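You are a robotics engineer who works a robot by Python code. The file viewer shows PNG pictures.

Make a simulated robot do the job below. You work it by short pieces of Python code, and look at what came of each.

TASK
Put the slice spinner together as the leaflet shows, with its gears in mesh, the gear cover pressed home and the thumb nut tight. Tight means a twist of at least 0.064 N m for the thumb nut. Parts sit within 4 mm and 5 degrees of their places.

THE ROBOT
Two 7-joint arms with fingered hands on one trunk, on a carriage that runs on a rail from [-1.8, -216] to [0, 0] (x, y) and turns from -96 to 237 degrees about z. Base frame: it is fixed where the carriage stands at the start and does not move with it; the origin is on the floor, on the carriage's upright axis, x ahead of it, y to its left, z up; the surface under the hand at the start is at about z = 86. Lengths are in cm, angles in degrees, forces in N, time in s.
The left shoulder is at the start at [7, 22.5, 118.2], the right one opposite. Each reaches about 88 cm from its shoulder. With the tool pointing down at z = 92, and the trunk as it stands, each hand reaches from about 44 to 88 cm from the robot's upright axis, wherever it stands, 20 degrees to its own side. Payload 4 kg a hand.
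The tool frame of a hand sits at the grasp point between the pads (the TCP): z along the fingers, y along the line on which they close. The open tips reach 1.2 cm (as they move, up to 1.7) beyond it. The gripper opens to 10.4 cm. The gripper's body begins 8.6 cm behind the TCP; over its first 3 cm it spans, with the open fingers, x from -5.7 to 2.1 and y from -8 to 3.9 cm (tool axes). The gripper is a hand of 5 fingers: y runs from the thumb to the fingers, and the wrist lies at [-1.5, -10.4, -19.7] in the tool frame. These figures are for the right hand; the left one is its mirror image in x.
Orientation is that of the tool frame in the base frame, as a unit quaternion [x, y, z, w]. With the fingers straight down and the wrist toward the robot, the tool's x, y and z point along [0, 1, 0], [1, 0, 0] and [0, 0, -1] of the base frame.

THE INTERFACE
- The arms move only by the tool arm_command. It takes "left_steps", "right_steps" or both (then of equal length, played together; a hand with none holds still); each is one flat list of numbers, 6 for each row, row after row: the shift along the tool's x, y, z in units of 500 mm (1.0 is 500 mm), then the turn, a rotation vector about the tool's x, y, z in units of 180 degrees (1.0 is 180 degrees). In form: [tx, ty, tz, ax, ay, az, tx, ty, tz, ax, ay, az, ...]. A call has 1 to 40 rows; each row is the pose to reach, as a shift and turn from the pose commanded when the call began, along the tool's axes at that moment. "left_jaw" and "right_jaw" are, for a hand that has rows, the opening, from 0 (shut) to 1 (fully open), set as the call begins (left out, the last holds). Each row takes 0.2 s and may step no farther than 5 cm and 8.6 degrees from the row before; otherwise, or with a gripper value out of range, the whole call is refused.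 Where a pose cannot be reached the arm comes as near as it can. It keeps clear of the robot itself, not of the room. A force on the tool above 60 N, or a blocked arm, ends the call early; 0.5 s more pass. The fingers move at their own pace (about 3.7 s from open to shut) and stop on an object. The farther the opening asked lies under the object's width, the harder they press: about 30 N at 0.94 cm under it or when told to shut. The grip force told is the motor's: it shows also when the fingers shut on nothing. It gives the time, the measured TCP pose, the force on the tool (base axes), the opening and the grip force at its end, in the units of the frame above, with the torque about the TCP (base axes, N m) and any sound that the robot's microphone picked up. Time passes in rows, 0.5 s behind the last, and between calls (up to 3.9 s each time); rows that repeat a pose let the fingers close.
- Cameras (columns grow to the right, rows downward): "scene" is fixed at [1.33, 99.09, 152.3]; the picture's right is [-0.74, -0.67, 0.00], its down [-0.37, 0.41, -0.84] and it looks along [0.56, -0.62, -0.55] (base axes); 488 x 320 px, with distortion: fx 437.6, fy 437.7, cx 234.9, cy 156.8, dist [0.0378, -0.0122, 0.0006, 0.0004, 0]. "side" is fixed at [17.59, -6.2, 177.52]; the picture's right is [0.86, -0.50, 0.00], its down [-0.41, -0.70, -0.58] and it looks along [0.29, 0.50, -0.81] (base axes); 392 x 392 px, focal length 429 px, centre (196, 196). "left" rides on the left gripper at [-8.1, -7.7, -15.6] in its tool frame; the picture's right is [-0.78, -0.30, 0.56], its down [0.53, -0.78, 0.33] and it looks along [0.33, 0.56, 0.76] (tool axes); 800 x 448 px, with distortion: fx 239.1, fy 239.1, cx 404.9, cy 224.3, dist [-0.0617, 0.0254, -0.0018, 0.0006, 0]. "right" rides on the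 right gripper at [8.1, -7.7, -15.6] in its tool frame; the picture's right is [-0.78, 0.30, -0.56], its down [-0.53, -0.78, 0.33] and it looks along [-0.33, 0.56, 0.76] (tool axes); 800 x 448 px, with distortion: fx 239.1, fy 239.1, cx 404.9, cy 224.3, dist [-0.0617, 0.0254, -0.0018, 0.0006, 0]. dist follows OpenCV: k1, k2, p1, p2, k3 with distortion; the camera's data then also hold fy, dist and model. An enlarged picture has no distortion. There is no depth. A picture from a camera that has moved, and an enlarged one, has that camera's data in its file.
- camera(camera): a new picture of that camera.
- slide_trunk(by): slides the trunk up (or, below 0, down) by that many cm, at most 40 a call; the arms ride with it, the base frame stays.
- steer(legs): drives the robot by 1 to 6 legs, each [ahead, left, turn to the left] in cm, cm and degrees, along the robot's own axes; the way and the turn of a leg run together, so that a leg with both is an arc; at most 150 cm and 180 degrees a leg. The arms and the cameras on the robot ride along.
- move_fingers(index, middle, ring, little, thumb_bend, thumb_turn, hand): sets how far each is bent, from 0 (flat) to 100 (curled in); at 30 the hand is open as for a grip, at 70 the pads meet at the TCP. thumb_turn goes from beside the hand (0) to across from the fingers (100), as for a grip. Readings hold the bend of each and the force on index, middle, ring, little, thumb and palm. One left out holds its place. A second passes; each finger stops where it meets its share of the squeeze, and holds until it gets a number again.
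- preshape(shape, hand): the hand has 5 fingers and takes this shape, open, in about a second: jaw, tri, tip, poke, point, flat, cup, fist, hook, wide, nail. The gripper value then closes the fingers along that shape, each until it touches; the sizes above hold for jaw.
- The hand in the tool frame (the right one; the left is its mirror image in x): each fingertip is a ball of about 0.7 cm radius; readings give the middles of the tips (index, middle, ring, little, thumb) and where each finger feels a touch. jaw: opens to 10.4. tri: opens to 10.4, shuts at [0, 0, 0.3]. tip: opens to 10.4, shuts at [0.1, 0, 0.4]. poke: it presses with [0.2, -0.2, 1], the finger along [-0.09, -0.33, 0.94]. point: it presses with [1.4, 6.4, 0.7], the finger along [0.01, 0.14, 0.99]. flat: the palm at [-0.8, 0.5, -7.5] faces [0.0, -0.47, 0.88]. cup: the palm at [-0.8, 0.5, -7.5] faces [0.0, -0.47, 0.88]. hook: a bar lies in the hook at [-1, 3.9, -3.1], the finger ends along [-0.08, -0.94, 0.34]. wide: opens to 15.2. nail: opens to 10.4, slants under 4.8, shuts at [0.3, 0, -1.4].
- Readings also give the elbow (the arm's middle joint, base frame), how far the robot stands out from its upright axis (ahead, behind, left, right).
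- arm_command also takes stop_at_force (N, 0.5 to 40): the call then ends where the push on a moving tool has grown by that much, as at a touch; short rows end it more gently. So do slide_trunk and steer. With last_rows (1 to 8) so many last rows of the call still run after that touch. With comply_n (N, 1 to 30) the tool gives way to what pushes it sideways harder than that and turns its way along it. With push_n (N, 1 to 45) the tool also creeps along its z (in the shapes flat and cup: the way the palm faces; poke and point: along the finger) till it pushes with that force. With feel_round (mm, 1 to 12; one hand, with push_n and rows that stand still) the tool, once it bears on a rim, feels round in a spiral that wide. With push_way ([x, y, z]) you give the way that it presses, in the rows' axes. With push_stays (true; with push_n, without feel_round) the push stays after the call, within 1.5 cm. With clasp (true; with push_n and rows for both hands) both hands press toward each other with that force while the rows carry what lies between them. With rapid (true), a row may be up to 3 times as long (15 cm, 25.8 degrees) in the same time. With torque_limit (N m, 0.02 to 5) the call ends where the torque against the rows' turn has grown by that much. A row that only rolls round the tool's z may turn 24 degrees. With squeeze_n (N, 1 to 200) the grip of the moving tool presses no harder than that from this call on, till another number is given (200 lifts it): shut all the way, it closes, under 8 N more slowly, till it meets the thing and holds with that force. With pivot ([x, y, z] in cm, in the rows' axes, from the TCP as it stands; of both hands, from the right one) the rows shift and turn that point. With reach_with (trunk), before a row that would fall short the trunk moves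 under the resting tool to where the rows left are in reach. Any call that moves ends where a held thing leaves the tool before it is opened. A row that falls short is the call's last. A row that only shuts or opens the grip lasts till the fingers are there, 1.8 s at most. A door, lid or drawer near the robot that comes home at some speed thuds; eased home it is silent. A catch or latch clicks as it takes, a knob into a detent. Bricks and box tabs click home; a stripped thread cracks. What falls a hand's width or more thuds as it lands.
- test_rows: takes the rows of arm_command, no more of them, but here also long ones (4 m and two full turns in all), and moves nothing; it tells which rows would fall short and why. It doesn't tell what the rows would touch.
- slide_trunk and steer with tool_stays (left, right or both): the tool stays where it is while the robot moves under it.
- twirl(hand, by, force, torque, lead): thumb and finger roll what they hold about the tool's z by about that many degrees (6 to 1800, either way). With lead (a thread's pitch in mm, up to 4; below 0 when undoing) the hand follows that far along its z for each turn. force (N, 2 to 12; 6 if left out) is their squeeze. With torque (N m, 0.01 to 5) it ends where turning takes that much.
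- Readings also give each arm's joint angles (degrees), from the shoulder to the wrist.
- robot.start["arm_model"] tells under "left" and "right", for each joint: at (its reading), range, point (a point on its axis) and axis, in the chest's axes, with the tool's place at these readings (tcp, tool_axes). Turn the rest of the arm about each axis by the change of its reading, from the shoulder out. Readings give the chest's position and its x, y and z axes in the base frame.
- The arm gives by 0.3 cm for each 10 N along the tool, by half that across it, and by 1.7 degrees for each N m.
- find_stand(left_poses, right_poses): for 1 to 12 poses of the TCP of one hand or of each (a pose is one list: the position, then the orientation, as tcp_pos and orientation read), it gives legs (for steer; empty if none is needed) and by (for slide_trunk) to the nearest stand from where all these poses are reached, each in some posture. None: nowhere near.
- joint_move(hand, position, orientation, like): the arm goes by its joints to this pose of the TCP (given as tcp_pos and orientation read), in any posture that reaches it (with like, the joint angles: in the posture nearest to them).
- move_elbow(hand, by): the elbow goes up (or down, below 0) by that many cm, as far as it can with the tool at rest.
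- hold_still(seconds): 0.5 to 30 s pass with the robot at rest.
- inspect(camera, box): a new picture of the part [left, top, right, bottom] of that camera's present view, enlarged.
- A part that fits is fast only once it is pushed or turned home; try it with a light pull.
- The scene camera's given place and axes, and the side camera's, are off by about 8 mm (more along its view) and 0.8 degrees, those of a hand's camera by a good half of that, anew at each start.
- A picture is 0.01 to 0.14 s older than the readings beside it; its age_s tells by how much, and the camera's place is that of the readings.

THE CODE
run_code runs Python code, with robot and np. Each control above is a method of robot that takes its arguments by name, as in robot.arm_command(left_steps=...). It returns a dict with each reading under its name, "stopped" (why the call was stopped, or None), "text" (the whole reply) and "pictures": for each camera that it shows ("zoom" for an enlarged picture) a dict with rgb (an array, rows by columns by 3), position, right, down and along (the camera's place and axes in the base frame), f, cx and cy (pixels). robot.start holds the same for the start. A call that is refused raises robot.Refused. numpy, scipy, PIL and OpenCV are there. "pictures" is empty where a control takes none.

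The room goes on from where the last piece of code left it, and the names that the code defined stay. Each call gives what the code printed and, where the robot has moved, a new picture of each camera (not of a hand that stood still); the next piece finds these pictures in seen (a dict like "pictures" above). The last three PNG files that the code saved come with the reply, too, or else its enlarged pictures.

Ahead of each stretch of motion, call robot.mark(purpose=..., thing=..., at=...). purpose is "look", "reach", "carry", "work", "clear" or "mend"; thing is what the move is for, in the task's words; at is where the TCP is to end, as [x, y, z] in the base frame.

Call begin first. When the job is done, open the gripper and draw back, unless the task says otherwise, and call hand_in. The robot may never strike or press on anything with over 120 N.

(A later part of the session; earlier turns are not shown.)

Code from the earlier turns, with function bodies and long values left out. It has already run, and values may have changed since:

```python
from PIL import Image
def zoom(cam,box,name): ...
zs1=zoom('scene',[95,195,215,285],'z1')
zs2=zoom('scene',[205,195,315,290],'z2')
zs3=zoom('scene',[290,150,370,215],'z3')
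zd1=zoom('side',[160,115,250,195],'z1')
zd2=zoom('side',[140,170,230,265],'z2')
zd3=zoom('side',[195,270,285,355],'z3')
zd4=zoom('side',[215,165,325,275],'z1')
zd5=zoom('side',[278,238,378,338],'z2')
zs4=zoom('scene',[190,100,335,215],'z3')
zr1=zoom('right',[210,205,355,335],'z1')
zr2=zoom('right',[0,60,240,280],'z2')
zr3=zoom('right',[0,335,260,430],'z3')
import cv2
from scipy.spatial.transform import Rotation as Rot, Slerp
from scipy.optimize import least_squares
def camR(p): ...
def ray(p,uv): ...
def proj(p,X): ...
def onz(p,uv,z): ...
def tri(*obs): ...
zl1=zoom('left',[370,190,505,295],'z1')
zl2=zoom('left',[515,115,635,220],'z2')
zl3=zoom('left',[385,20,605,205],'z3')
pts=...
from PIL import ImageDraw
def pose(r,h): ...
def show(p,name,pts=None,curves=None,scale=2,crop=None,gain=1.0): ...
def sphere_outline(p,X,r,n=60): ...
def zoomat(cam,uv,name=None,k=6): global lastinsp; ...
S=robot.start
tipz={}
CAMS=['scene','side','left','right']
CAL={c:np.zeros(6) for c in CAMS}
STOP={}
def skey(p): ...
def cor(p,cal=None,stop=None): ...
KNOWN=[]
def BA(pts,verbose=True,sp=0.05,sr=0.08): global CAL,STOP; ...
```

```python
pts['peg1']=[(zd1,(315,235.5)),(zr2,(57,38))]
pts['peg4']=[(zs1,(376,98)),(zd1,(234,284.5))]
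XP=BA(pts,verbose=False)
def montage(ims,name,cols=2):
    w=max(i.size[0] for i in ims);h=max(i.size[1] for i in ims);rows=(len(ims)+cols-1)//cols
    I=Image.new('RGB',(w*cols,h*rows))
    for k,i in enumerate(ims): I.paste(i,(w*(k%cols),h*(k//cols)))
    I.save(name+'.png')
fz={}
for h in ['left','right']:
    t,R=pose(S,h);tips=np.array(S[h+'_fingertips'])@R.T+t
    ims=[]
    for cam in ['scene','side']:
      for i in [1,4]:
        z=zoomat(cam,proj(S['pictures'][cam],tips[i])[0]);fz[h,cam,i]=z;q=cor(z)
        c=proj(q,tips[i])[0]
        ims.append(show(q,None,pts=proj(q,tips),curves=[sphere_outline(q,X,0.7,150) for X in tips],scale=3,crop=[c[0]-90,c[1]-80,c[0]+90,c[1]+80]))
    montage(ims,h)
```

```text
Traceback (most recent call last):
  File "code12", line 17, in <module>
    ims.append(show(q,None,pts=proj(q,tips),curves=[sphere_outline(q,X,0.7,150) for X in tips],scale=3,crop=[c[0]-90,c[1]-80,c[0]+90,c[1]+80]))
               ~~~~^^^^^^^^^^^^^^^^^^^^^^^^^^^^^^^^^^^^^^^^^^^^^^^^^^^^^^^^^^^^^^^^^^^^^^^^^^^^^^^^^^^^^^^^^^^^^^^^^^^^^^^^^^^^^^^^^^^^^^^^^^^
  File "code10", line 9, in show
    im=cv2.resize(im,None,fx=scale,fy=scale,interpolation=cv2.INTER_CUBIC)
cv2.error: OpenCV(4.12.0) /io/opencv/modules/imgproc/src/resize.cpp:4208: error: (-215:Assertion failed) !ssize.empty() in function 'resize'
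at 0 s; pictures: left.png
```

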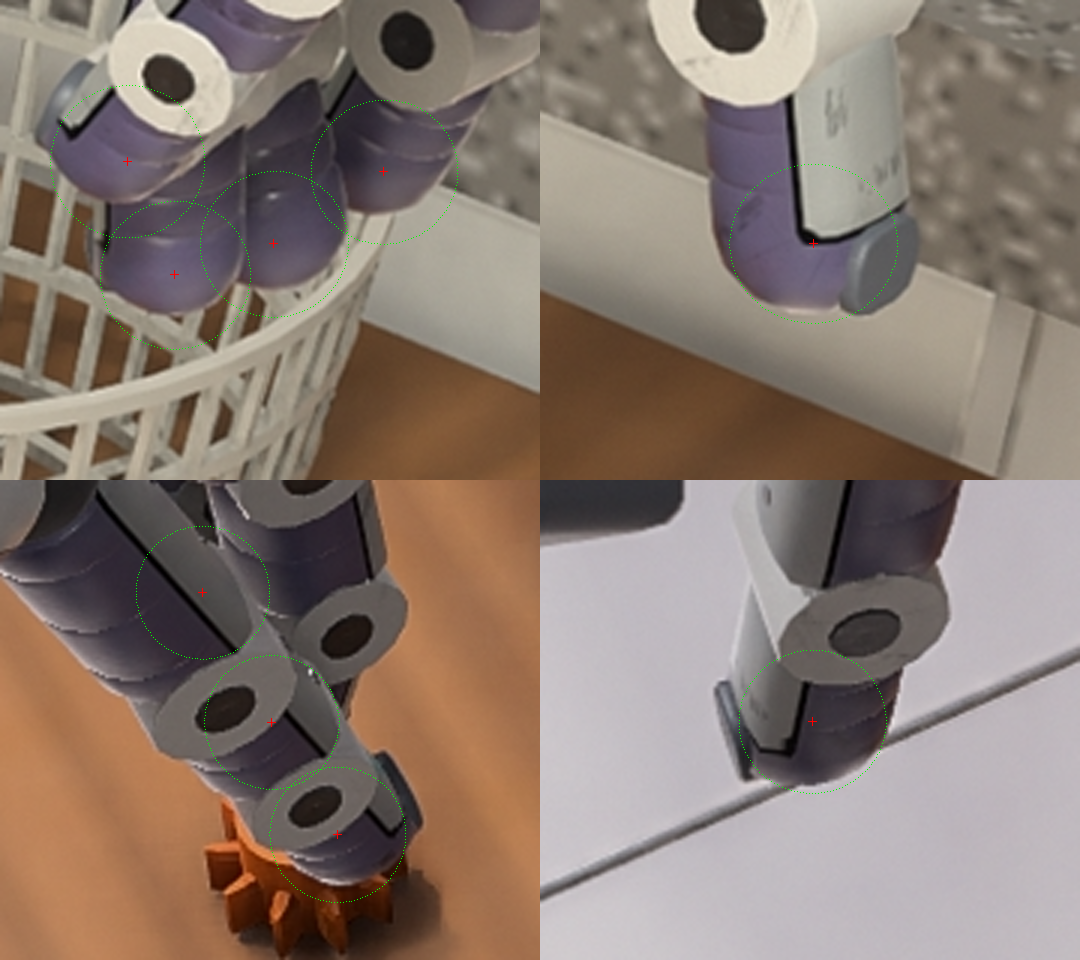

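```python
from scipy.ndimage import map_coordinates, gaussian_filter1d
def unshow(uv,c,half,scale):
    x0,y0=max(int(c[0]-half[0]),0),max(int(c[1]-half[1]),0)
    return ((uv[0]+0.5)/scale-0.5+x0,(uv[1]+0.5)/scale-0.5+y0)
t,R=pose(S,'left');tips=np.array(S['left_fingertips'])@R.T+t
cl0=proj(tipz['left',0],tips[0])[0];cl4=proj(tipz['left',4],tips[4])[0]
cd1=proj(cor(fz['left','side',1]),tips[1])[0];cd4=proj(cor(fz['left','side',4]),tips[4])[0]
pts['l_scr1']=[(tipz['left',0],unshow((257,157),cl0,(150,150),2)),(fz['left','side',1],unshow((313,327),cd1,(90,80),3))]
pts['l_scr2']=[(tipz['left',0],unshow((83,80),cl0,(150,150),2)),(fz['left','side',1],unshow((225,228),cd1,(90,80),3))]
pts['l_scr3']=[(tipz['left',4],unshow((211,106),cl4,(150,150),2)),(fz['left','side',4],unshow((325,152),cd4,(90,80),3))]
XP=BA(pts)
def circ(c,r,n=120,a0=0,a1=360):
    t=np.radians(np.linspace(a0,a1,n,endpoint=False));return np.stack([c[0]+r*np.cos(t),c[1]+r*np.sin(t),np.full(n,c[2])],1)
def edges(q,P3,w=5,pol=0,thr=1.5,chan=None):
    uv=proj(q,P3);tg=np.gradient(uv,axis=0);nn=np.stack([tg[:,1],-tg[:,0]],1);nn/=np.linalg.norm(nn,axis=1)[:,None]
    im=q['rgb'].astype(float);H,W=im.shape[:2];s=np.arange(-w,w+.01,0.25);out=[]
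    for a,n in zip(uv,nn):
        if not(w<a[0]<W-w-1 and w<a[1]<H-w-1): continue
        pr=0
        for o in(-1,0,1):
            L=a+s[:,None]*n+o*np.array([-n[1],n[0]])
            pr=pr+np.stack([map_coordinates(im[...,c],[L[:,1],L[:,0]],order=1) for c in range(3)],1)/3
        g=gaussian_filter1d(pr,3,axis=0,order=1,mode='nearest')*4
        m=np.linalg.norm(g,axis=1) if chan is None else (np.abs(g@chan) if pol==0 else pol*(g@chan))
        i=int(np.argmax(m))
        if m[i]>thr and 0<i<len(s)-1: out.append(a+s[i]*n)
    return np.array(out).reshape(-1,2)
def onzN(q,uv,z):
    d=np.c_[(uv[:,0]-q['cx'])/q['f'],(uv[:,1]-q['cy'])/q['f'],np.ones(len(uv))]@camR(q).T
    o=np.array(q['position']);return o+d*((z-o[2])/d[:,2])[:,None]
def circ_from(obs,c,r,fixz=False,fixr=False):
    def res(x):
        z=c[2] if fixz else x[2];rr=r if fixr else x[3]
        return np.concatenate([np.linalg.norm(onzN(q,np.array(e,float),z)[:,:2]-x[:2],axis=1)-rr for q,e in obs if len(e)]+[1e-3*(x[2:]-[c[2],r])])
    s=least_squares(res,[*c,r],loss='cauchy',f_scale=0.03)
    return s.x[:3],s.x[3],float(np.median(np.abs(s.fun)))
def fitcirc(ps,c,r,ws=(8,4,3),n=120,arcs=None,fixz=False,fixr=False,**kw):
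    c=np.array(c,float);qs=[cor(p) for p in ps]
    for w in ws:
        obs=[(q,edges(q,circ(c,r,n,*(arcs[i] if arcs else (0,360))),w,**kw)) for i,q in enumerate(qs)]
        c,r,e=circ_from(obs,c,r,fixz,fixr)
    return c,r,e,[o[1] for o in obs]
# bowl rim from hand picks
bowlobs=lambda:[(cor(zd4),[(36,125),(100,238),(190,264),(280,247),(348,170),(200,10),(105,27)]),(cor(zr2),[(220,49),(575,230),(454,364),(100,371),(10,318),(400,71)]),(cor(zs4),[(278,173),(62,138),(180,203),(100,187)]),(cor(zl3),[(245,381),(152,346),(360,220)])]
c,r,e=circ_from(bowlobs(),[60,33.3,97],9.5);print('bowl rim',c,r,e)
bc,br,e,E=fitcirc([zd4,zr2,zs4],c,r,ws=(3,2));print('bowl rim',bc,br,e)
montage([show(cor(p),None,curves=[proj(cor(p),circ(bc,br,300))],scale=1.5) for p in [zd4,zr2,zs4,zl3]],'z1')
c,r,e=circ_from([(cor(zd5),[(31,160),(150,33),(354,205),(220,333)]),(cor(zr1),[(181,230),(410,21),(620,205),(385,418)])],[60,12.2,95],8);print(c,r,e)
kc,kr,e,E=fitcirc([zd5,zr1,zs4,zl3],c,r,ws=(2,2));print('basket rim',kc,kr,e)
lc,lr,e,E=fitcirc([zd1,zs1],XP['lid_hole'],9.8,ws=(8,4,3));print('lid',lc,lr,e)
montage([show(cor(p),None,curves=[proj(cor(p),circ(lc,lr,300))],scale=2) for p in [zd1,zs1]],'z2')
```

```text
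scene [-0.52 -0.16  0.1 ] [ 0.29 -0.15 -0.1 ] +- [0.39 0.37 0.55] [0.22 0.2  0.23]
side [ 0.26 -0.03  0.23] [0.12 0.03 0.08] +- [0.3  0.26 0.44] [0.18 0.19 0.19]
left [ 0.14  0.09 -0.03] [-0.01 -0.24  0.28] +- [0.19 0.2  0.27] [0.19 0.19 0.2 ]
right [ 0.    0.03 -0.4 ] [ 0.05  0.17 -0.47] +- [0.21 0.2  0.31] [0.21 0.25 0.21]
gear_top [42.23 50.07 91.44] [0.27 0.28 0.4 ] [0.3, 0.7, 0.4]
pin_top [42.64 58.22 88.23] [0.28 0.32 0.42] [0.2, 0.2]
cover_hole [44.13 37.52 88.59] [0.27 0.24 0.42] [0.2, 0.6, 0.3]
crank_hub [42.81 19.72 88.16] [0.26 0.24 0.44] [0.2, 0.4, 0.7, 0.9]
nut_top [44.45 10.46 88.38] [0.27 0.26 0.45] [1.1, 0.8, 1.8, 1.7]
bowlpin_top [60.09 33.43 91.58] [0.32 0.24 0.43] [0.8, 0.4, 0.1, 0.7]
basket_top [60.03 12.25 98.31] [0.31 0.24 0.4 ] [0.5, 0.7, 0.8, 0.6]
lid_hole [59.53 60.33 87.77] [0.35 0.34 0.45] [0.0, 0.0]
post_top [60.09 55.73 93.91] [0.33 0.31 0.41] [0.0, 0.0]
post_base [60.1  55.84 87.73] [0.34 0.32 0.45] [0.0, 0.0]
covA [48.19 44.23 88.52] [0.28 0.26 0.43] [0.2, 0.6, 0.5]
covB [40.47 44.47 88.49] [0.27 0.26 0.42] [1.5, 0.1, 0.9]
covC [40.11 33.63 88.59] [0.26 0.24 0.42] [1.4, 0.6, 0.5]
covD [47.84 33.47 88.59] [0.28 0.24 0.43] [1.6, 0.7, 1.2]
peg1 [63.57 52.74 88.68] [0.39 0.42 0.58] [0.4, 0.4]
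peg2 [56.11 61.46 88.48] [0.33 0.34 0.44] [0.2, 0.6, 0.7]
peg3 [62.5  62.26 88.5 ] [0.36 0.35 0.45] [0.1, 0.1]
peg4 [57.29 52.11 88.38] [0.33 0.3  0.44] [1.2, 1.2]
l_scr1 [ 34.96  37.74 116.44] [0.23 0.21 0.29] [0.1, 0.3]
l_scr2 [ 34.11  37.52 118.8 ] [0.23 0.21 0.29] [0.1, 0.3]
l_scr3 [ 24.46  38.15 117.08] [0.22 0.25 0.35] [0.0, 0.1]
bowl rim [60.15 33.41 97.29] 9.92062303965379 0.04686091015047822
bowl rim [60.23 33.41 97.44] 9.927856273009585 0.0460324193276902
[60.05 12.21 94.39] 8.436353688860713 0.009542741947242028
basket rim [60.06 12.31 94.45] 8.448540147082237 0.054361876766387596
lid [59.51 60.32 87.79] 10.309315211254962 0.01727230160733928
at 0 s; pictures: z2.png
```

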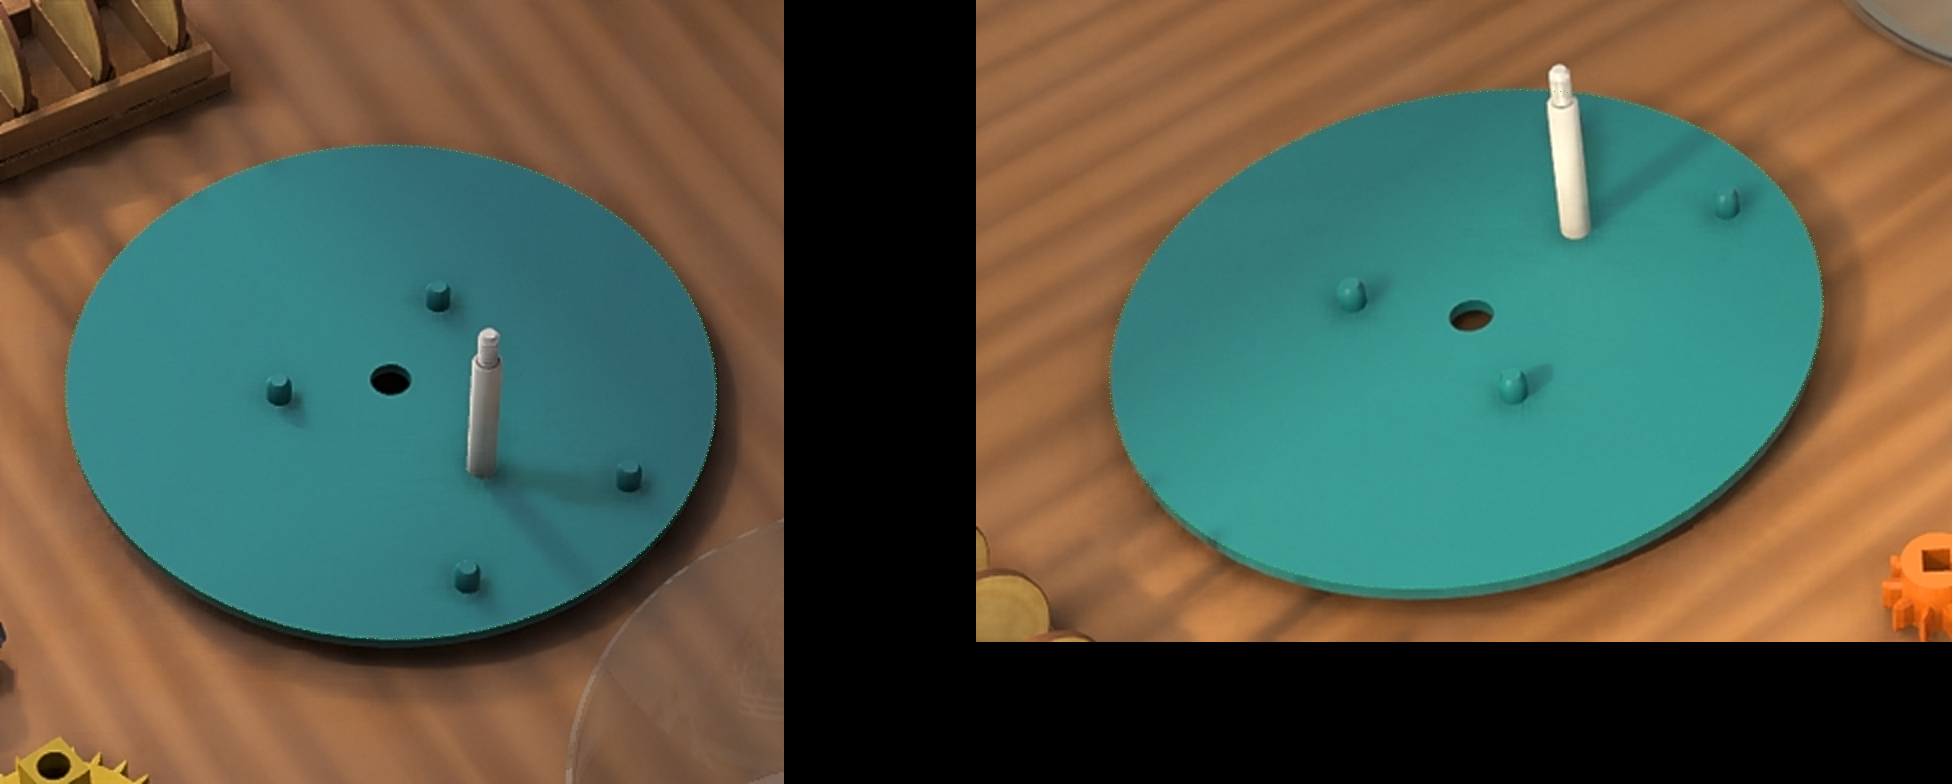

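```python
CUR=dict(S['pictures'])
def look(cam,X,k=6):
    z=zoomat(cam,proj(cor(CUR[cam]),np.array(X,float))[0],None,k);return z
def view(z,X,half=70,scale=4,curves=None,pts3=None,grid=True,gain=1.0):
    q=cor(z);c=proj(q,np.array(X,float))[0];H,W=z['rgb'].shape[:2]
    hx,hy=(half,half) if np.isscalar(half) else half
    x0=int(min(max(c[0]-hx,0),max(W-2*hx,0)));y0=int(min(max(c[1]-hy,0),max(H-2*hy,0)))
    I=show(q,None,pts=None if pts3 is None else proj(q,np.array(pts3)),curves=[proj(q,cc) for cc in (curves or [])],scale=scale,crop=[x0,y0,x0+2*hx,y0+2*hy],gain=gain)
    z['view']=(x0,y0,scale)
    d=ImageDraw.Draw(I);d.text((4,4),f"{z['cam']} {x0},{y0} x{scale}",fill=(255,255,0))
    return I
def V(z,u,v,ox=0,oy=0):
    x0,y0,s=z['view'];return (z,((u-ox+0.5)/s-0.5+x0,(v-oy+0.5)/s-0.5+y0))
def T(*obs): return tri(*[(cor(p),uv) for p,uv in obs])
def Z(o,z): return onz(cor(o[0]),o[1],z)
A={}
X=XP['basket_top']-[0,0,1.5]
for cam in CAMS: A['b',cam]=look(cam,X)
montage([view(A['b',cam],X,60,5) for cam in CAMS],'m1')
X=XP['pin_top']-[0,0,.8]
for cam in ['scene','left']: A['p',cam]=look(cam,X)
ims=[view(A['p',cam],X,60,5) for cam in ['scene','left']]
X=XP['nut_top']-[0,0,.8]
for cam in ['scene','side']: A['n',cam]=look(cam,X)
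montage(ims+[view(A['n',cam],X,60,5,gain=1.6) for cam in ['scene','side']],'m2')
X=XP['gear_top']-[0,0,3]
for cam in ['scene','side','left']: A['g',cam]=look(cam,X)
montage([view(A['g',cam],X,110,3) for cam in ['scene','side','left']],'m3',3)
```

```text
at 0 s; pictures: m1.png, m2.png, m3.png
```

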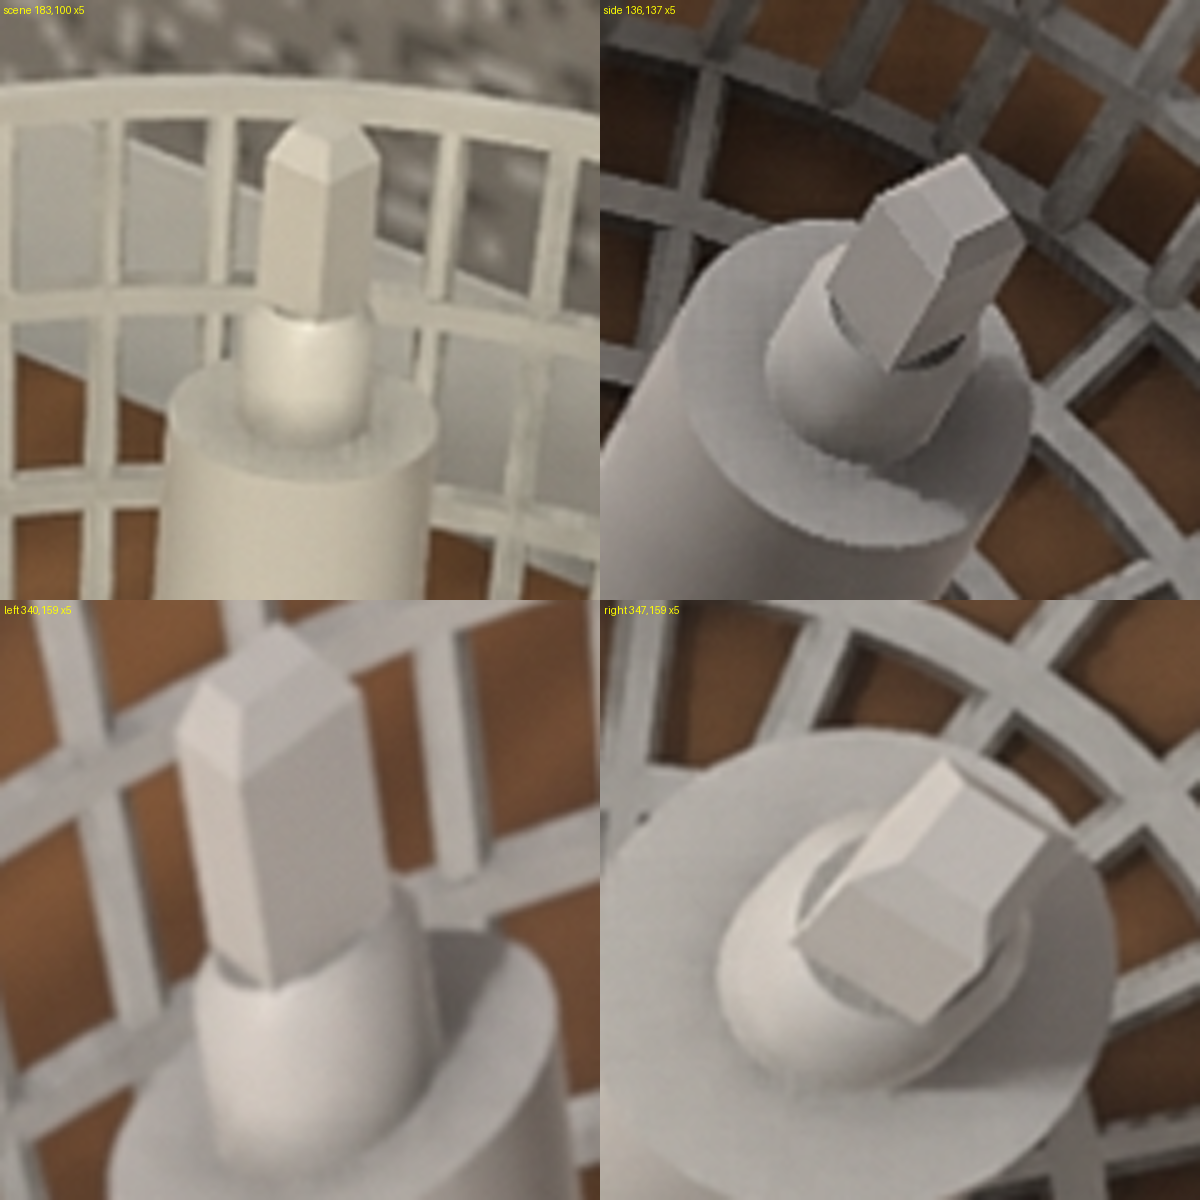

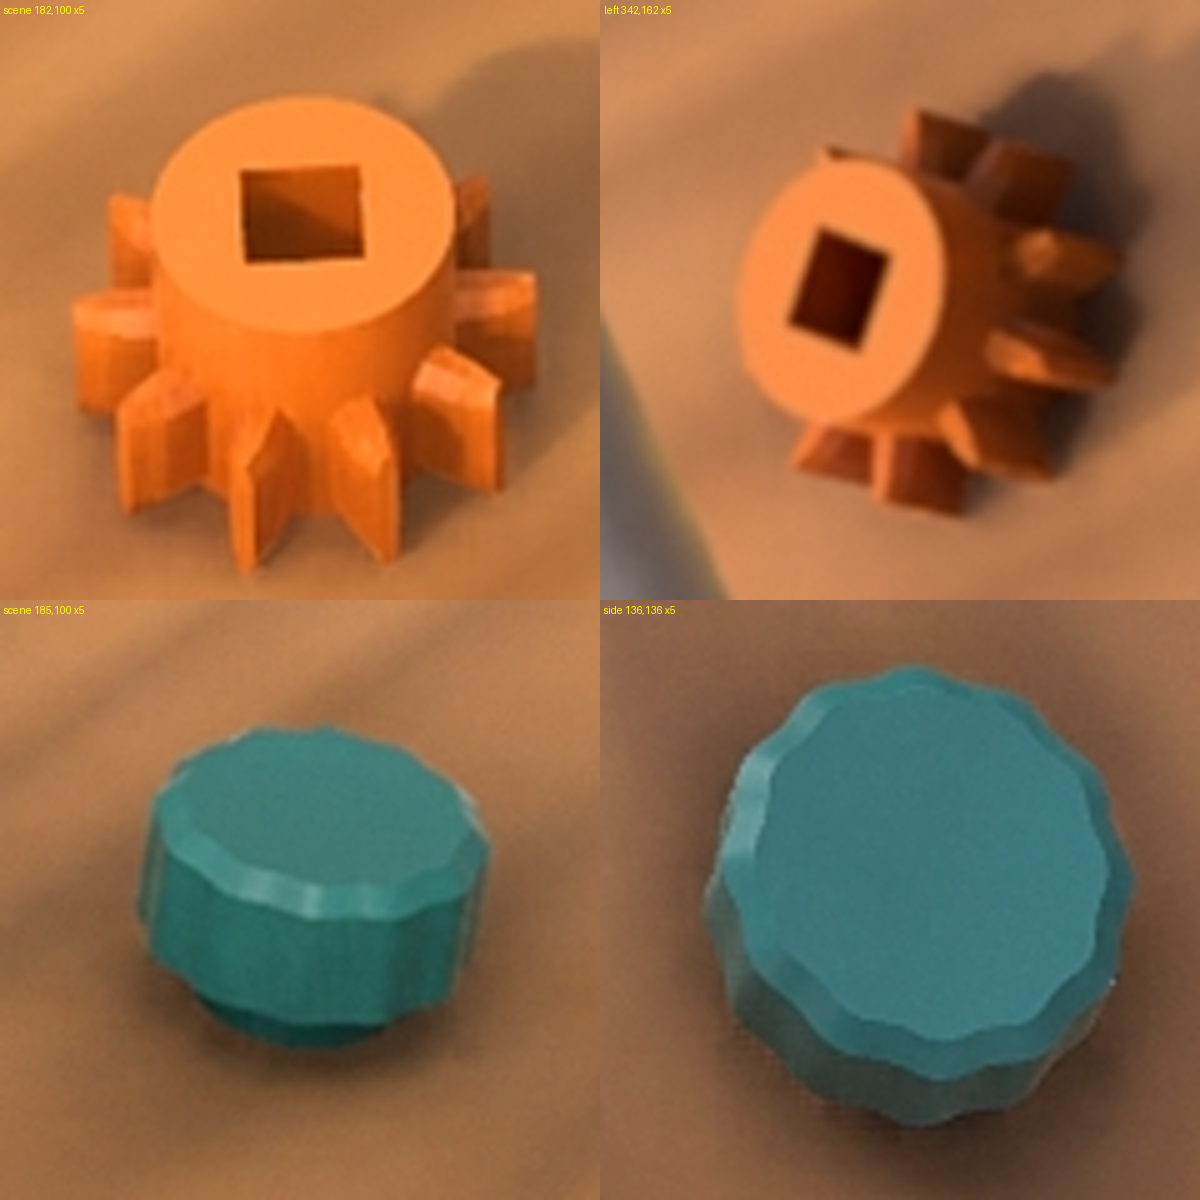

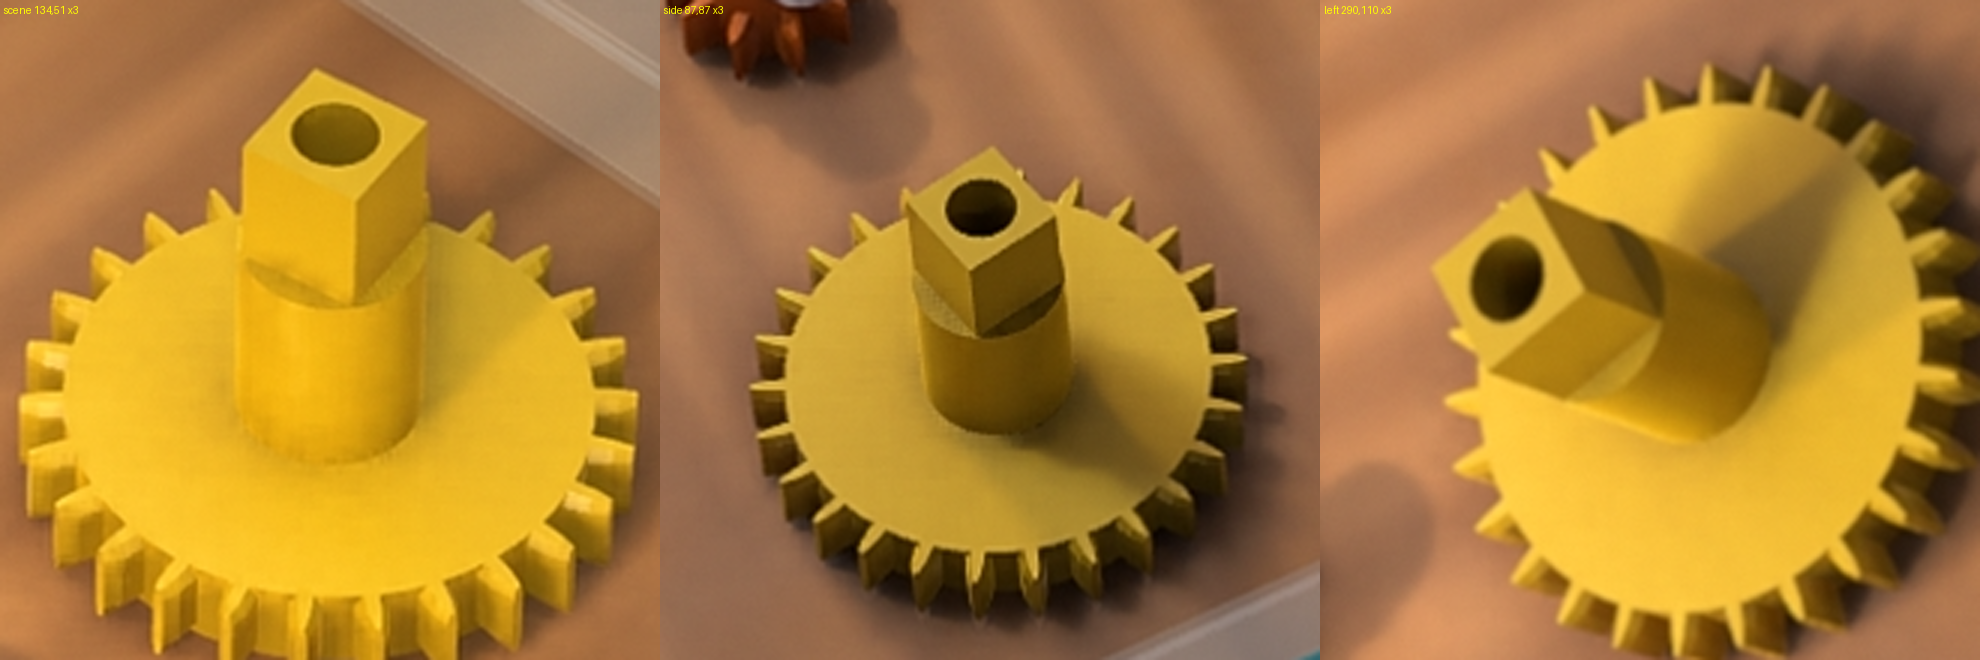

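```python
def sq(P4):
    P4=np.array(P4)[:,:2];c=P4.mean(0);d=P4-c
    a=np.degrees(np.angle(np.mean(np.exp(4j*(np.arctan2(d[:,1],d[:,0])-np.pi/4)))))/4
    return c,round(a,1),round(float(np.linalg.norm(d,axis=1).mean()*2**.5),3)
bs,bd,bl,br_=[A['b',c] for c in CAMS]
gs,gd,gl=[A['g',c] for c in CAMS[:3]]
ps_,pl=A['p','scene'],A['p','left']
pts['basket_top']=[V(bd,960,199,600,0),V(br_,972,845,600,600),V(bl,261,666,0,600)]
pts['gsq1']=[V(gs,356,200),V(gd,909,198,660),V(gl,1491,371,1320)]
pts['gsq2']=[V(gs,427,123),V(gd,971,270,660),V(gl,1584,288,1320)]
pts['gsq3']=[V(gs,316,68),V(gd,1055,216,660),V(gl,1526,186,1320)]
pts['gsq4']=[V(gs,243,146),V(gd,993,146,660),V(gl,1431,269,1320)]
pts['pin_top']=[V(ps_,303,214),V(pl,839,289,600)]
pts['nut_top']=[V(A['n','scene'],318,810,0,600),V(A['n','side'],930,865,600,600),(zl2,(545,68)),(zr3,(689,229))]
XP=BA(pts,verbose=False)
for k in ['basket_top','gear_top','pin_top','nut_top','bowlpin_top','lid_hole','post_top']: print(k,XP[k])
print('gear sq',sq([XP['gsq%d'%i] for i in (1,2,3,4)]))
print('gear sq bottom',T(V(gd,977,337,660),V(gl,1663,317,1320)))
print('basket sq bottom corner',T(V(bl,273,988,0,600),V(br_,793,941,600,600),V(bs,321,321)))
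print('basket sq chamfer corner',T(V(bl,240,780,0,600),V(br_,862,879,600,600),V(bs,329,184)))
zt=XP['basket_top'][2]
print('basket top sq',sq([Z(V(br_,u,v,600,600),zt) for u,v in [(900,862),(957,778),(1046,831),(990,914)]]),sq([Z(V(bd,u,v,600,0),zt) for u,v in [(912,185),(965,154),(1008,212),(957,244)]]))
print('shoulder',circ_from([(cor(bd),[V(bd,u,v,600)[1] for u,v in [(678,340),(790,221),(1033,410),(880,547),(750,487)]]),(cor(br_),[V(br_,u,v,600,600)[1] for u,v in [(870,729),(1116,970),(650,825),(1050,1125)]]),(cor(bs),[V(bs,u,v)[1] for u,v in [(168,415),(438,422),(305,482)]])],[60,12,96],1.1))
zp=XP['pin_top'][2]
print('pinion sq',sq([Z(V(ps_,u,v),zp) for u,v in [(240,170),(360,165),(366,259),(245,264)]]),sq([Z(V(pl,u,v,600),zp) for u,v in [(821,225),(893,252),(860,354),(786,324)]]))
print('pinion hub',fitcirc([ps_,pl],XP['pin_top'],1.0,ws=(3,2),fixz=True)[:3])
c,r,e,_=fitcirc([gs,gd,gl],XP['gear_top']-[0,0,4],2.9,ws=(5,3,2));print('gear disc',c,r,e)
def heightat(o,xy):
    p,d=ray(cor(o[0]),o[1]);t=(np.array(xy[:2])-p[:2])@d[:2]/(d[:2]@d[:2]);return p+t*d
for u,v in [(75,305),(78,411),(536,275),(536,385)]:
    X=heightat(V(ps_,u,v),XP['pin_top']);print('pin tooth',X,np.linalg.norm((X-XP['pin_top'])[:2]))
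for u,v in [(20,398),(20,465),(638,393),(637,456)]:
    X=heightat(V(gs,u,v),XP['gear_top']);print('gear tooth',X,np.linalg.norm((X-XP['gear_top'])[:2]))
for u,v in [(150,815),(139,908),(491,850),(480,935)]:
    X=heightat(V(A['n','scene'],u,v,0,600),XP['nut_top']);print('nut side',X,np.linalg.norm((X-XP['nut_top'])[:2]))
X=XP['bowlpin_top']-[0,0,2]
for cam in CAMS: A['w',cam]=look(cam,X)
montage([view(A['w',cam],X,100,3) for cam in CAMS],'m1')
X=XP['post_top']-[0,0,3]
for cam in CAMS[:2]: A['o',cam]=look(cam,X)
montage([view(A['o',cam],X,100,3) for cam in CAMS[:2]],'m2')
X=np.array([44.1,39,87.7])
for cam in CAMS[:3]: A['c',cam]=look(cam,X)
montage([view(A['c',cam],X,(196,160),2) for cam in CAMS[:3]],'m3')
```

```text
basket_top [60.03 12.2  98.33]
gear_top [42.22 50.05 91.39]
pin_top [42.63 58.18 88.19]
nut_top [44.46 10.4  88.35]
bowlpin_top [60.08 33.41 91.52]
lid_hole [59.52 60.3  87.76]
post_top [60.08 55.69 93.9 ]
gear sq (array([42.24, 50.06]), np.float64(8.4), 1.446)
gear sq bottom (array([41.59, 49.16, 89.89]), [0.0, 0.0])
basket sq bottom corner (array([59.64, 12.56, 96.77]), [0.08, 0.05, 0.07])
basket sq chamfer corner (array([59.69, 12.52, 98.1 ]), [0.07, 0.05, 0.06])
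basket top sq (array([60.03, 12.19]), np.float64(-1.6), 0.45) (array([60.01, 12.21]), np.float64(-1.8), 0.461)
shoulder (array([59.96, 12.18, 95.57]), np.float64(1.1974077202801041), 0.012281061374142976)
pinion sq (array([42.63, 58.18]), np.float64(-44.3), 0.767) (array([42.62, 58.17]), np.float64(-43.4), 0.765)
pinion hub (array([42.63, 58.17, 88.19]), np.float64(0.9685137028103473), 0.010451308262908354)
gear disc [42.22 50.07 87.42] 2.995075242691224 0.013625246891756815
pin tooth [43.64 59.23 87.48] 1.458309786680973
pin tooth [43.64 59.24 86.5 ] 1.4675659531262544
pin tooth [41.57 57.17 87.6 ] 1.4666992019601708
pin tooth [41.57 57.18 86.58] 1.4566284272068803
gear tooth [44.78 52.4  87.4 ] 3.480102621203898
gear tooth [44.78 52.41 86.35] 3.484803570910984
gear tooth [39.47 48.02 87.79] 3.4192228279564505
gear tooth [39.45 48.01 86.81] 3.445442966261735
nut side [45.69 11.01 88.05] 1.3711544904955009
nut side [45.66 11.   87.08] 1.345461669375945
nut side [43.11  9.77 88.23] 1.486347902581862
nut side [43.08  9.76 87.35] 1.5137280324694162
at 0 s; pictures: m1.png, m2.png, m3.png
```

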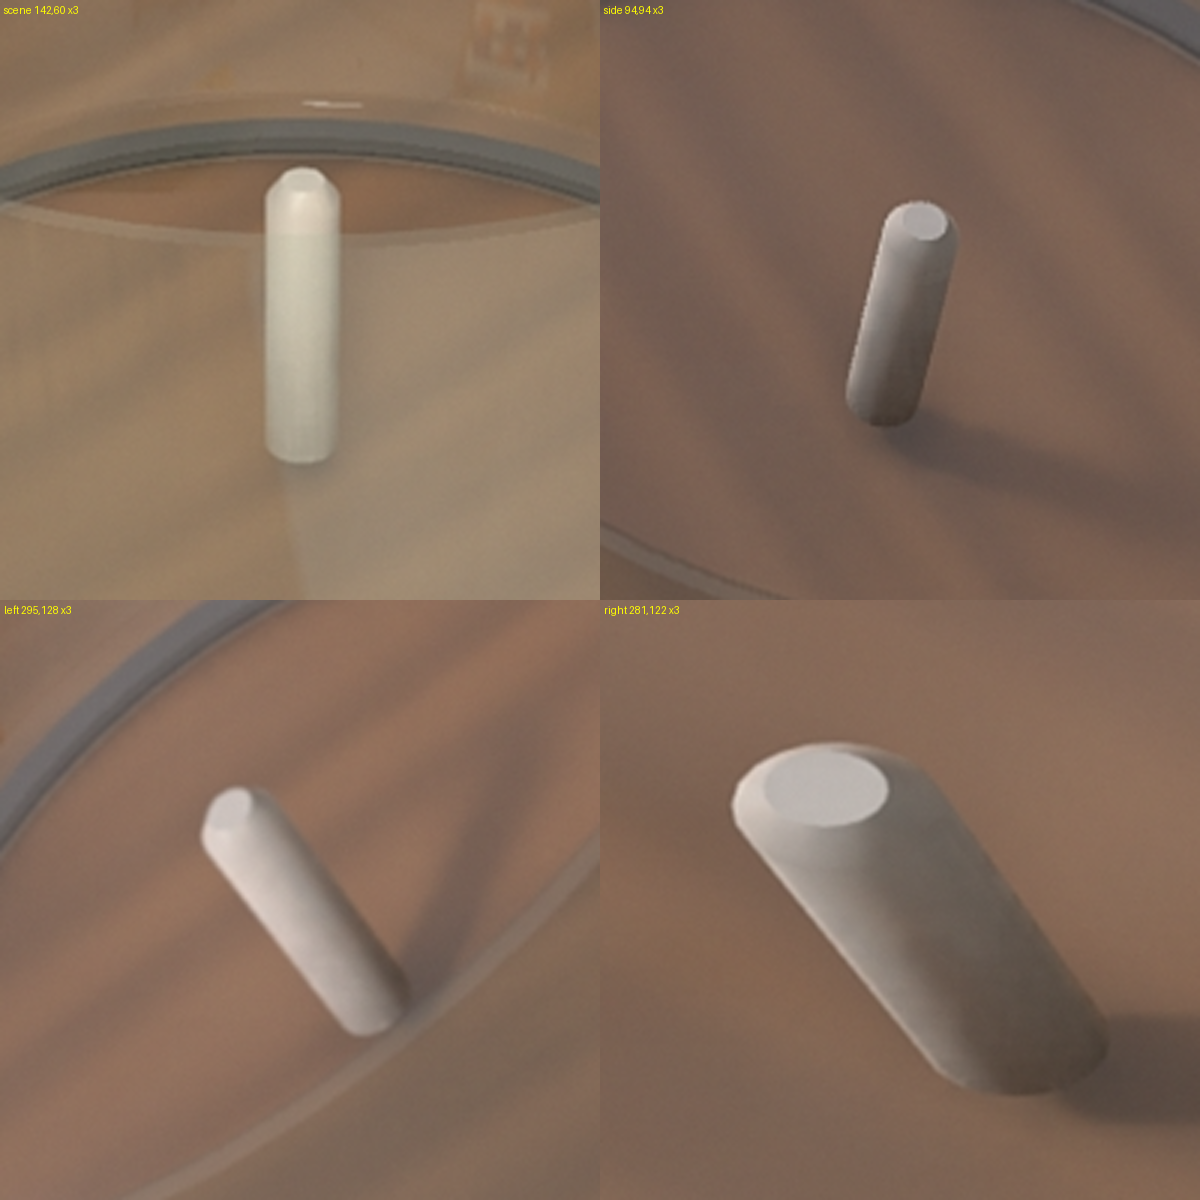

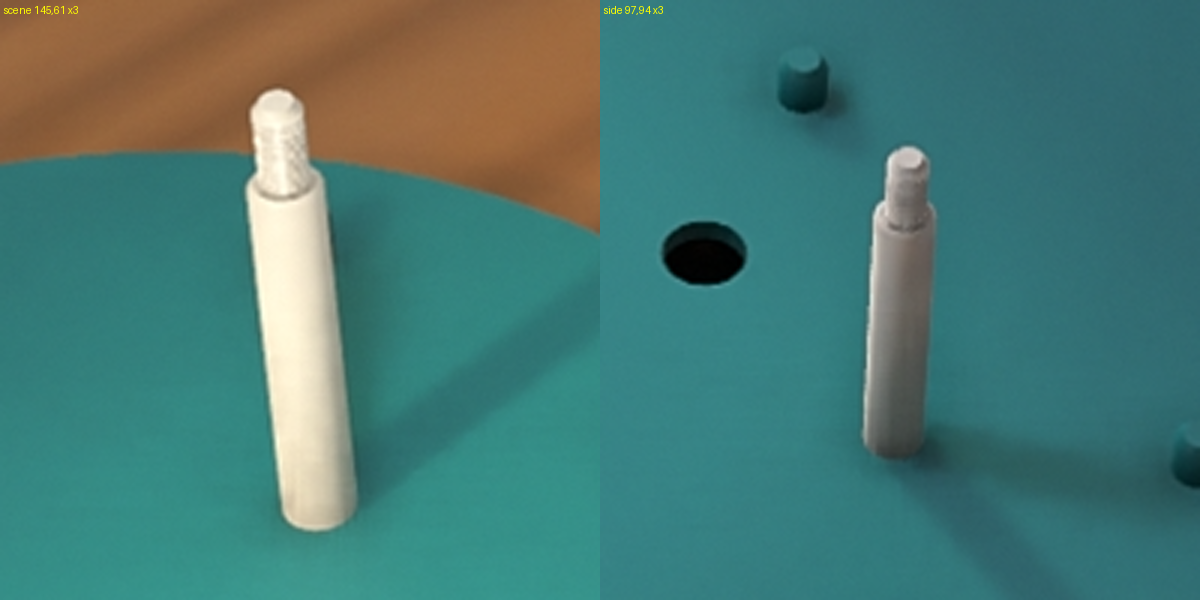

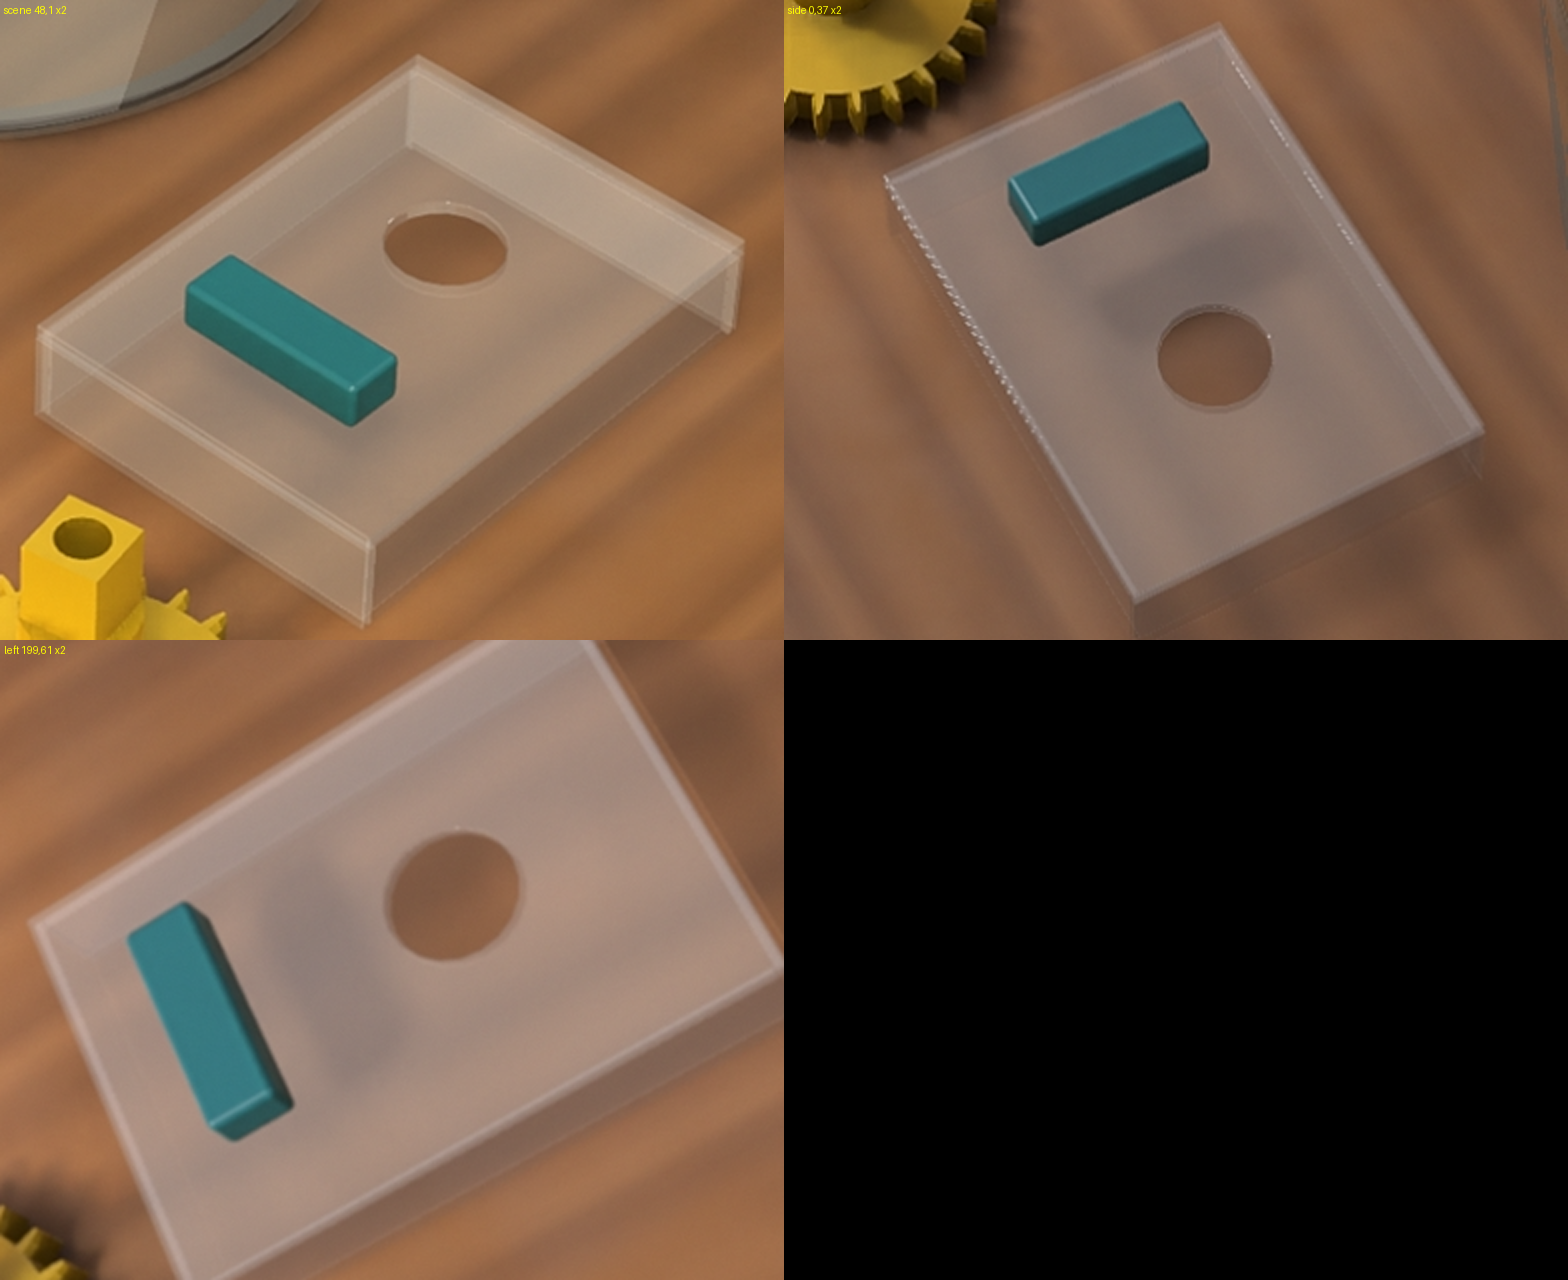

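```python
pts['bowlpin_top']=[V(A['w','scene'],303,180),V(A['w','side'],924,221,600),V(A['w','left'],231,810,0,600),V(A['w','right'],826,789,600,600)]
pts['post_top']=[V(A['o','scene'],277,100),V(A['o','side'],908,157,600)]
pts['lid_hole']=[(zs1,(247,157.5)),V(A['o','side'],705,253,600)]
pts['cover_hole']=[V(A['c','scene'],446,243),V(A['c','side'],1215,355.5,784),V(A['c','left'],451,894,0,640)]
for k in ['covA','covB','covC','covD','post_base']: pts.pop(k)
XP0=dict(XP);XP=BA(pts,verbose=False)
print(XP['bowlpin_top'],XP['post_top'],XP['lid_hole'],XP['cover_hole'])
print('pin base',T(V(A['w','scene'],301,443),V(A['w','side'],882,397,600),V(A['w','right'],1018,1040,600,600)))
print('post base',T(V(A['o','scene'],320,504),V(A['o','side'],894,436,600)))
P0=S['pictures']
print('leaflet',T((P0['scene'],(147,193)),(P0['right'],(83,62)),(P0['side'],(267,156))),onz(cor(P0['right']),(332,225),86.5),T((P0['scene'],(97,73)),(P0['side'],(335,63)),(P0['left'],(304,75))))
def Rdown(yaw):
    a=np.radians(yaw);y=np.array([np.cos(a),np.sin(a),0]);z=np.array([0,0,-1.]);return np.array([np.cross(y,z),y,z]).T
def P7(p,yaw): return [float(v) for v in list(p)+list(Rot.from_matrix(Rdown(yaw)).as_quat())]
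r=robot.find_stand(left_poses=[P7([60.1,55.7,90],97),P7([60.1,55.7,104],97),P7([60.6,28.8,104],97),P7([42.6,58.2,87.6],0),P7([60,33.4,99],10)],
  right_poses=[P7([60,12.2,94.3],30),P7([60,33.4,107],45),P7([60,33.4,95],45),P7([42.8,19.7,87],35),P7([44.4,10.4,87],35),P7([60.6,28.8,106],45)])
print(r['text'])
```

```text
[60.14 33.4  91.43] [60.12 55.78 93.88] [59.57 60.33 87.64] [44.13 37.52 88.51]
pin base (array([60.15, 33.4 , 87.01]), [0.01, 0.02, 0.03])
post base (array([60.13, 55.78, 87.64]), [0.01, 0.01])
leaflet (array([74.06, 51.27, 86.99]), [0.09, 0.24, 0.16]) [73.12  9.15 86.5 ] (array([ 89.17,  49.95, 112.91]), [0.41, 0.31, 0.5])
legs: None
by: None
at 0 s; pictures: scene, side
```

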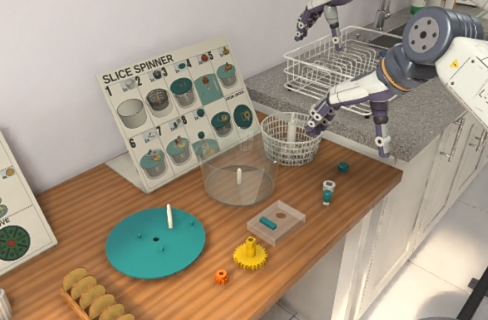

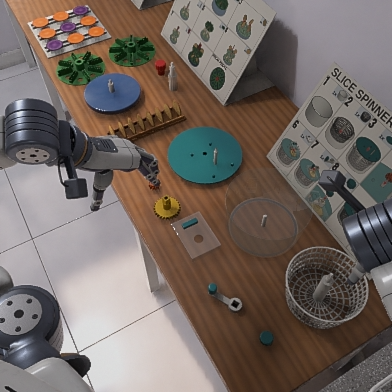

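```python
def fs(**k): 
    r=robot.find_stand(**k);return r['text'].replace('\n',' ')
print('L lid',fs(left_poses=[P7([60.1,55.7,90],97),P7([60.1,55.7,104],97),P7([60.6,28.8,104],97)]))
print('L small',fs(left_poses=[P7([42.6,58.2,87.6],0),P7([60,33.4,99],10),P7([44,39,87.5],0)]))
print('L basket',fs(left_poses=[P7([60,12.2,94.3],0),P7([60,12.2,107],0),P7([60,33.4,107],0),P7([60,33.4,95],0)]))
print('L crank',fs(left_poses=[P7([42.8,19.7,87],35),P7([44.4,10.4,87],0),P7([60.6,28.8,106],0)]))
print('R basket',fs(right_poses=[P7([60,12.2,94.3],30),P7([60,33.4,107],45),P7([60,33.4,95],45)]))
print('R crank',fs(right_poses=[P7([42.8,19.7,87],35),P7([44.4,10.4,87],35),P7([60.6,28.8,106],45)]))
def rows_for(p0,R0,poses):
    out=[]
    for p,R in poses:
        out+=list(R0.T@(np.array(p)-p0)/50)+list(Rot.from_matrix(R0.T@R).as_rotvec()/np.pi)
    return [float(v) for v in out]
p0,R0=pose(S,'left')
for seq in [[([60,12.2,107],0),([60,12.2,94.3],0),([60,12.2,107],0),([60,33.4,107],0),([60,33.4,95],0)],
            [([55,52,105],70),([60.1,55.7,97],97),([60.1,55.7,90],97),([60.1,55.7,104],97),([60.6,28.8,104],97),([60.6,28.8,100],97)],
            [([42.8,19.7,97],35),([42.8,19.7,87],35),([44.4,10.4,87],0)]]:
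    print(robot.test_rows(left_steps=rows_for(p0,R0,[(p,Rdown(y)) for p,y in seq]))['text'])
```

```text
L lid legs: [[0.0, 0.0, -30.0]] by: 0.0
L small legs: [] by: 0.0
L basket legs: [] by: 0.0
L crank legs: [] by: 0.0
R basket legs: [[0.0, 0.0, 60.0]] by: 0.0
R crank legs: [[0.0, 0.0, 30.0]] by: 0.0
every row is in reach
left fingertips at the last pose, as now bent (base frame): [[65.7, 32.8, 94.6], [65.8, 34.5, 94.5], [65.9, 36.2, 94.9], [65.6, 37.7, 96.8], [54.0, 33.4, 94.7]]
every row is in reach
left fingertips at the last pose, as now bent (base frame): [[60.4, 34.6, 99.6], [58.7, 34.5, 99.5], [57.0, 34.4, 99.9], [55.5, 33.9, 101.8], [61.2, 22.9, 99.7]]
left hand would fall short: row 1, 2, 3 (row 1: joint 4 at its end (1 is at the shoulder); short by 24.7 cm and 29.0 degrees; another posture of the arm reaches the last pose; with reach_with the robot looks for a place from which the rows are in reach)
left fingertips at the last pose, as now bent (base frame): [[50.1, 9.8, 86.6], [50.2, 11.5, 86.5], [50.3, 13.2, 86.9], [50.0, 14.7, 88.8], [38.4, 10.4, 86.7]]
at 0 s; pictures: scene, side
```

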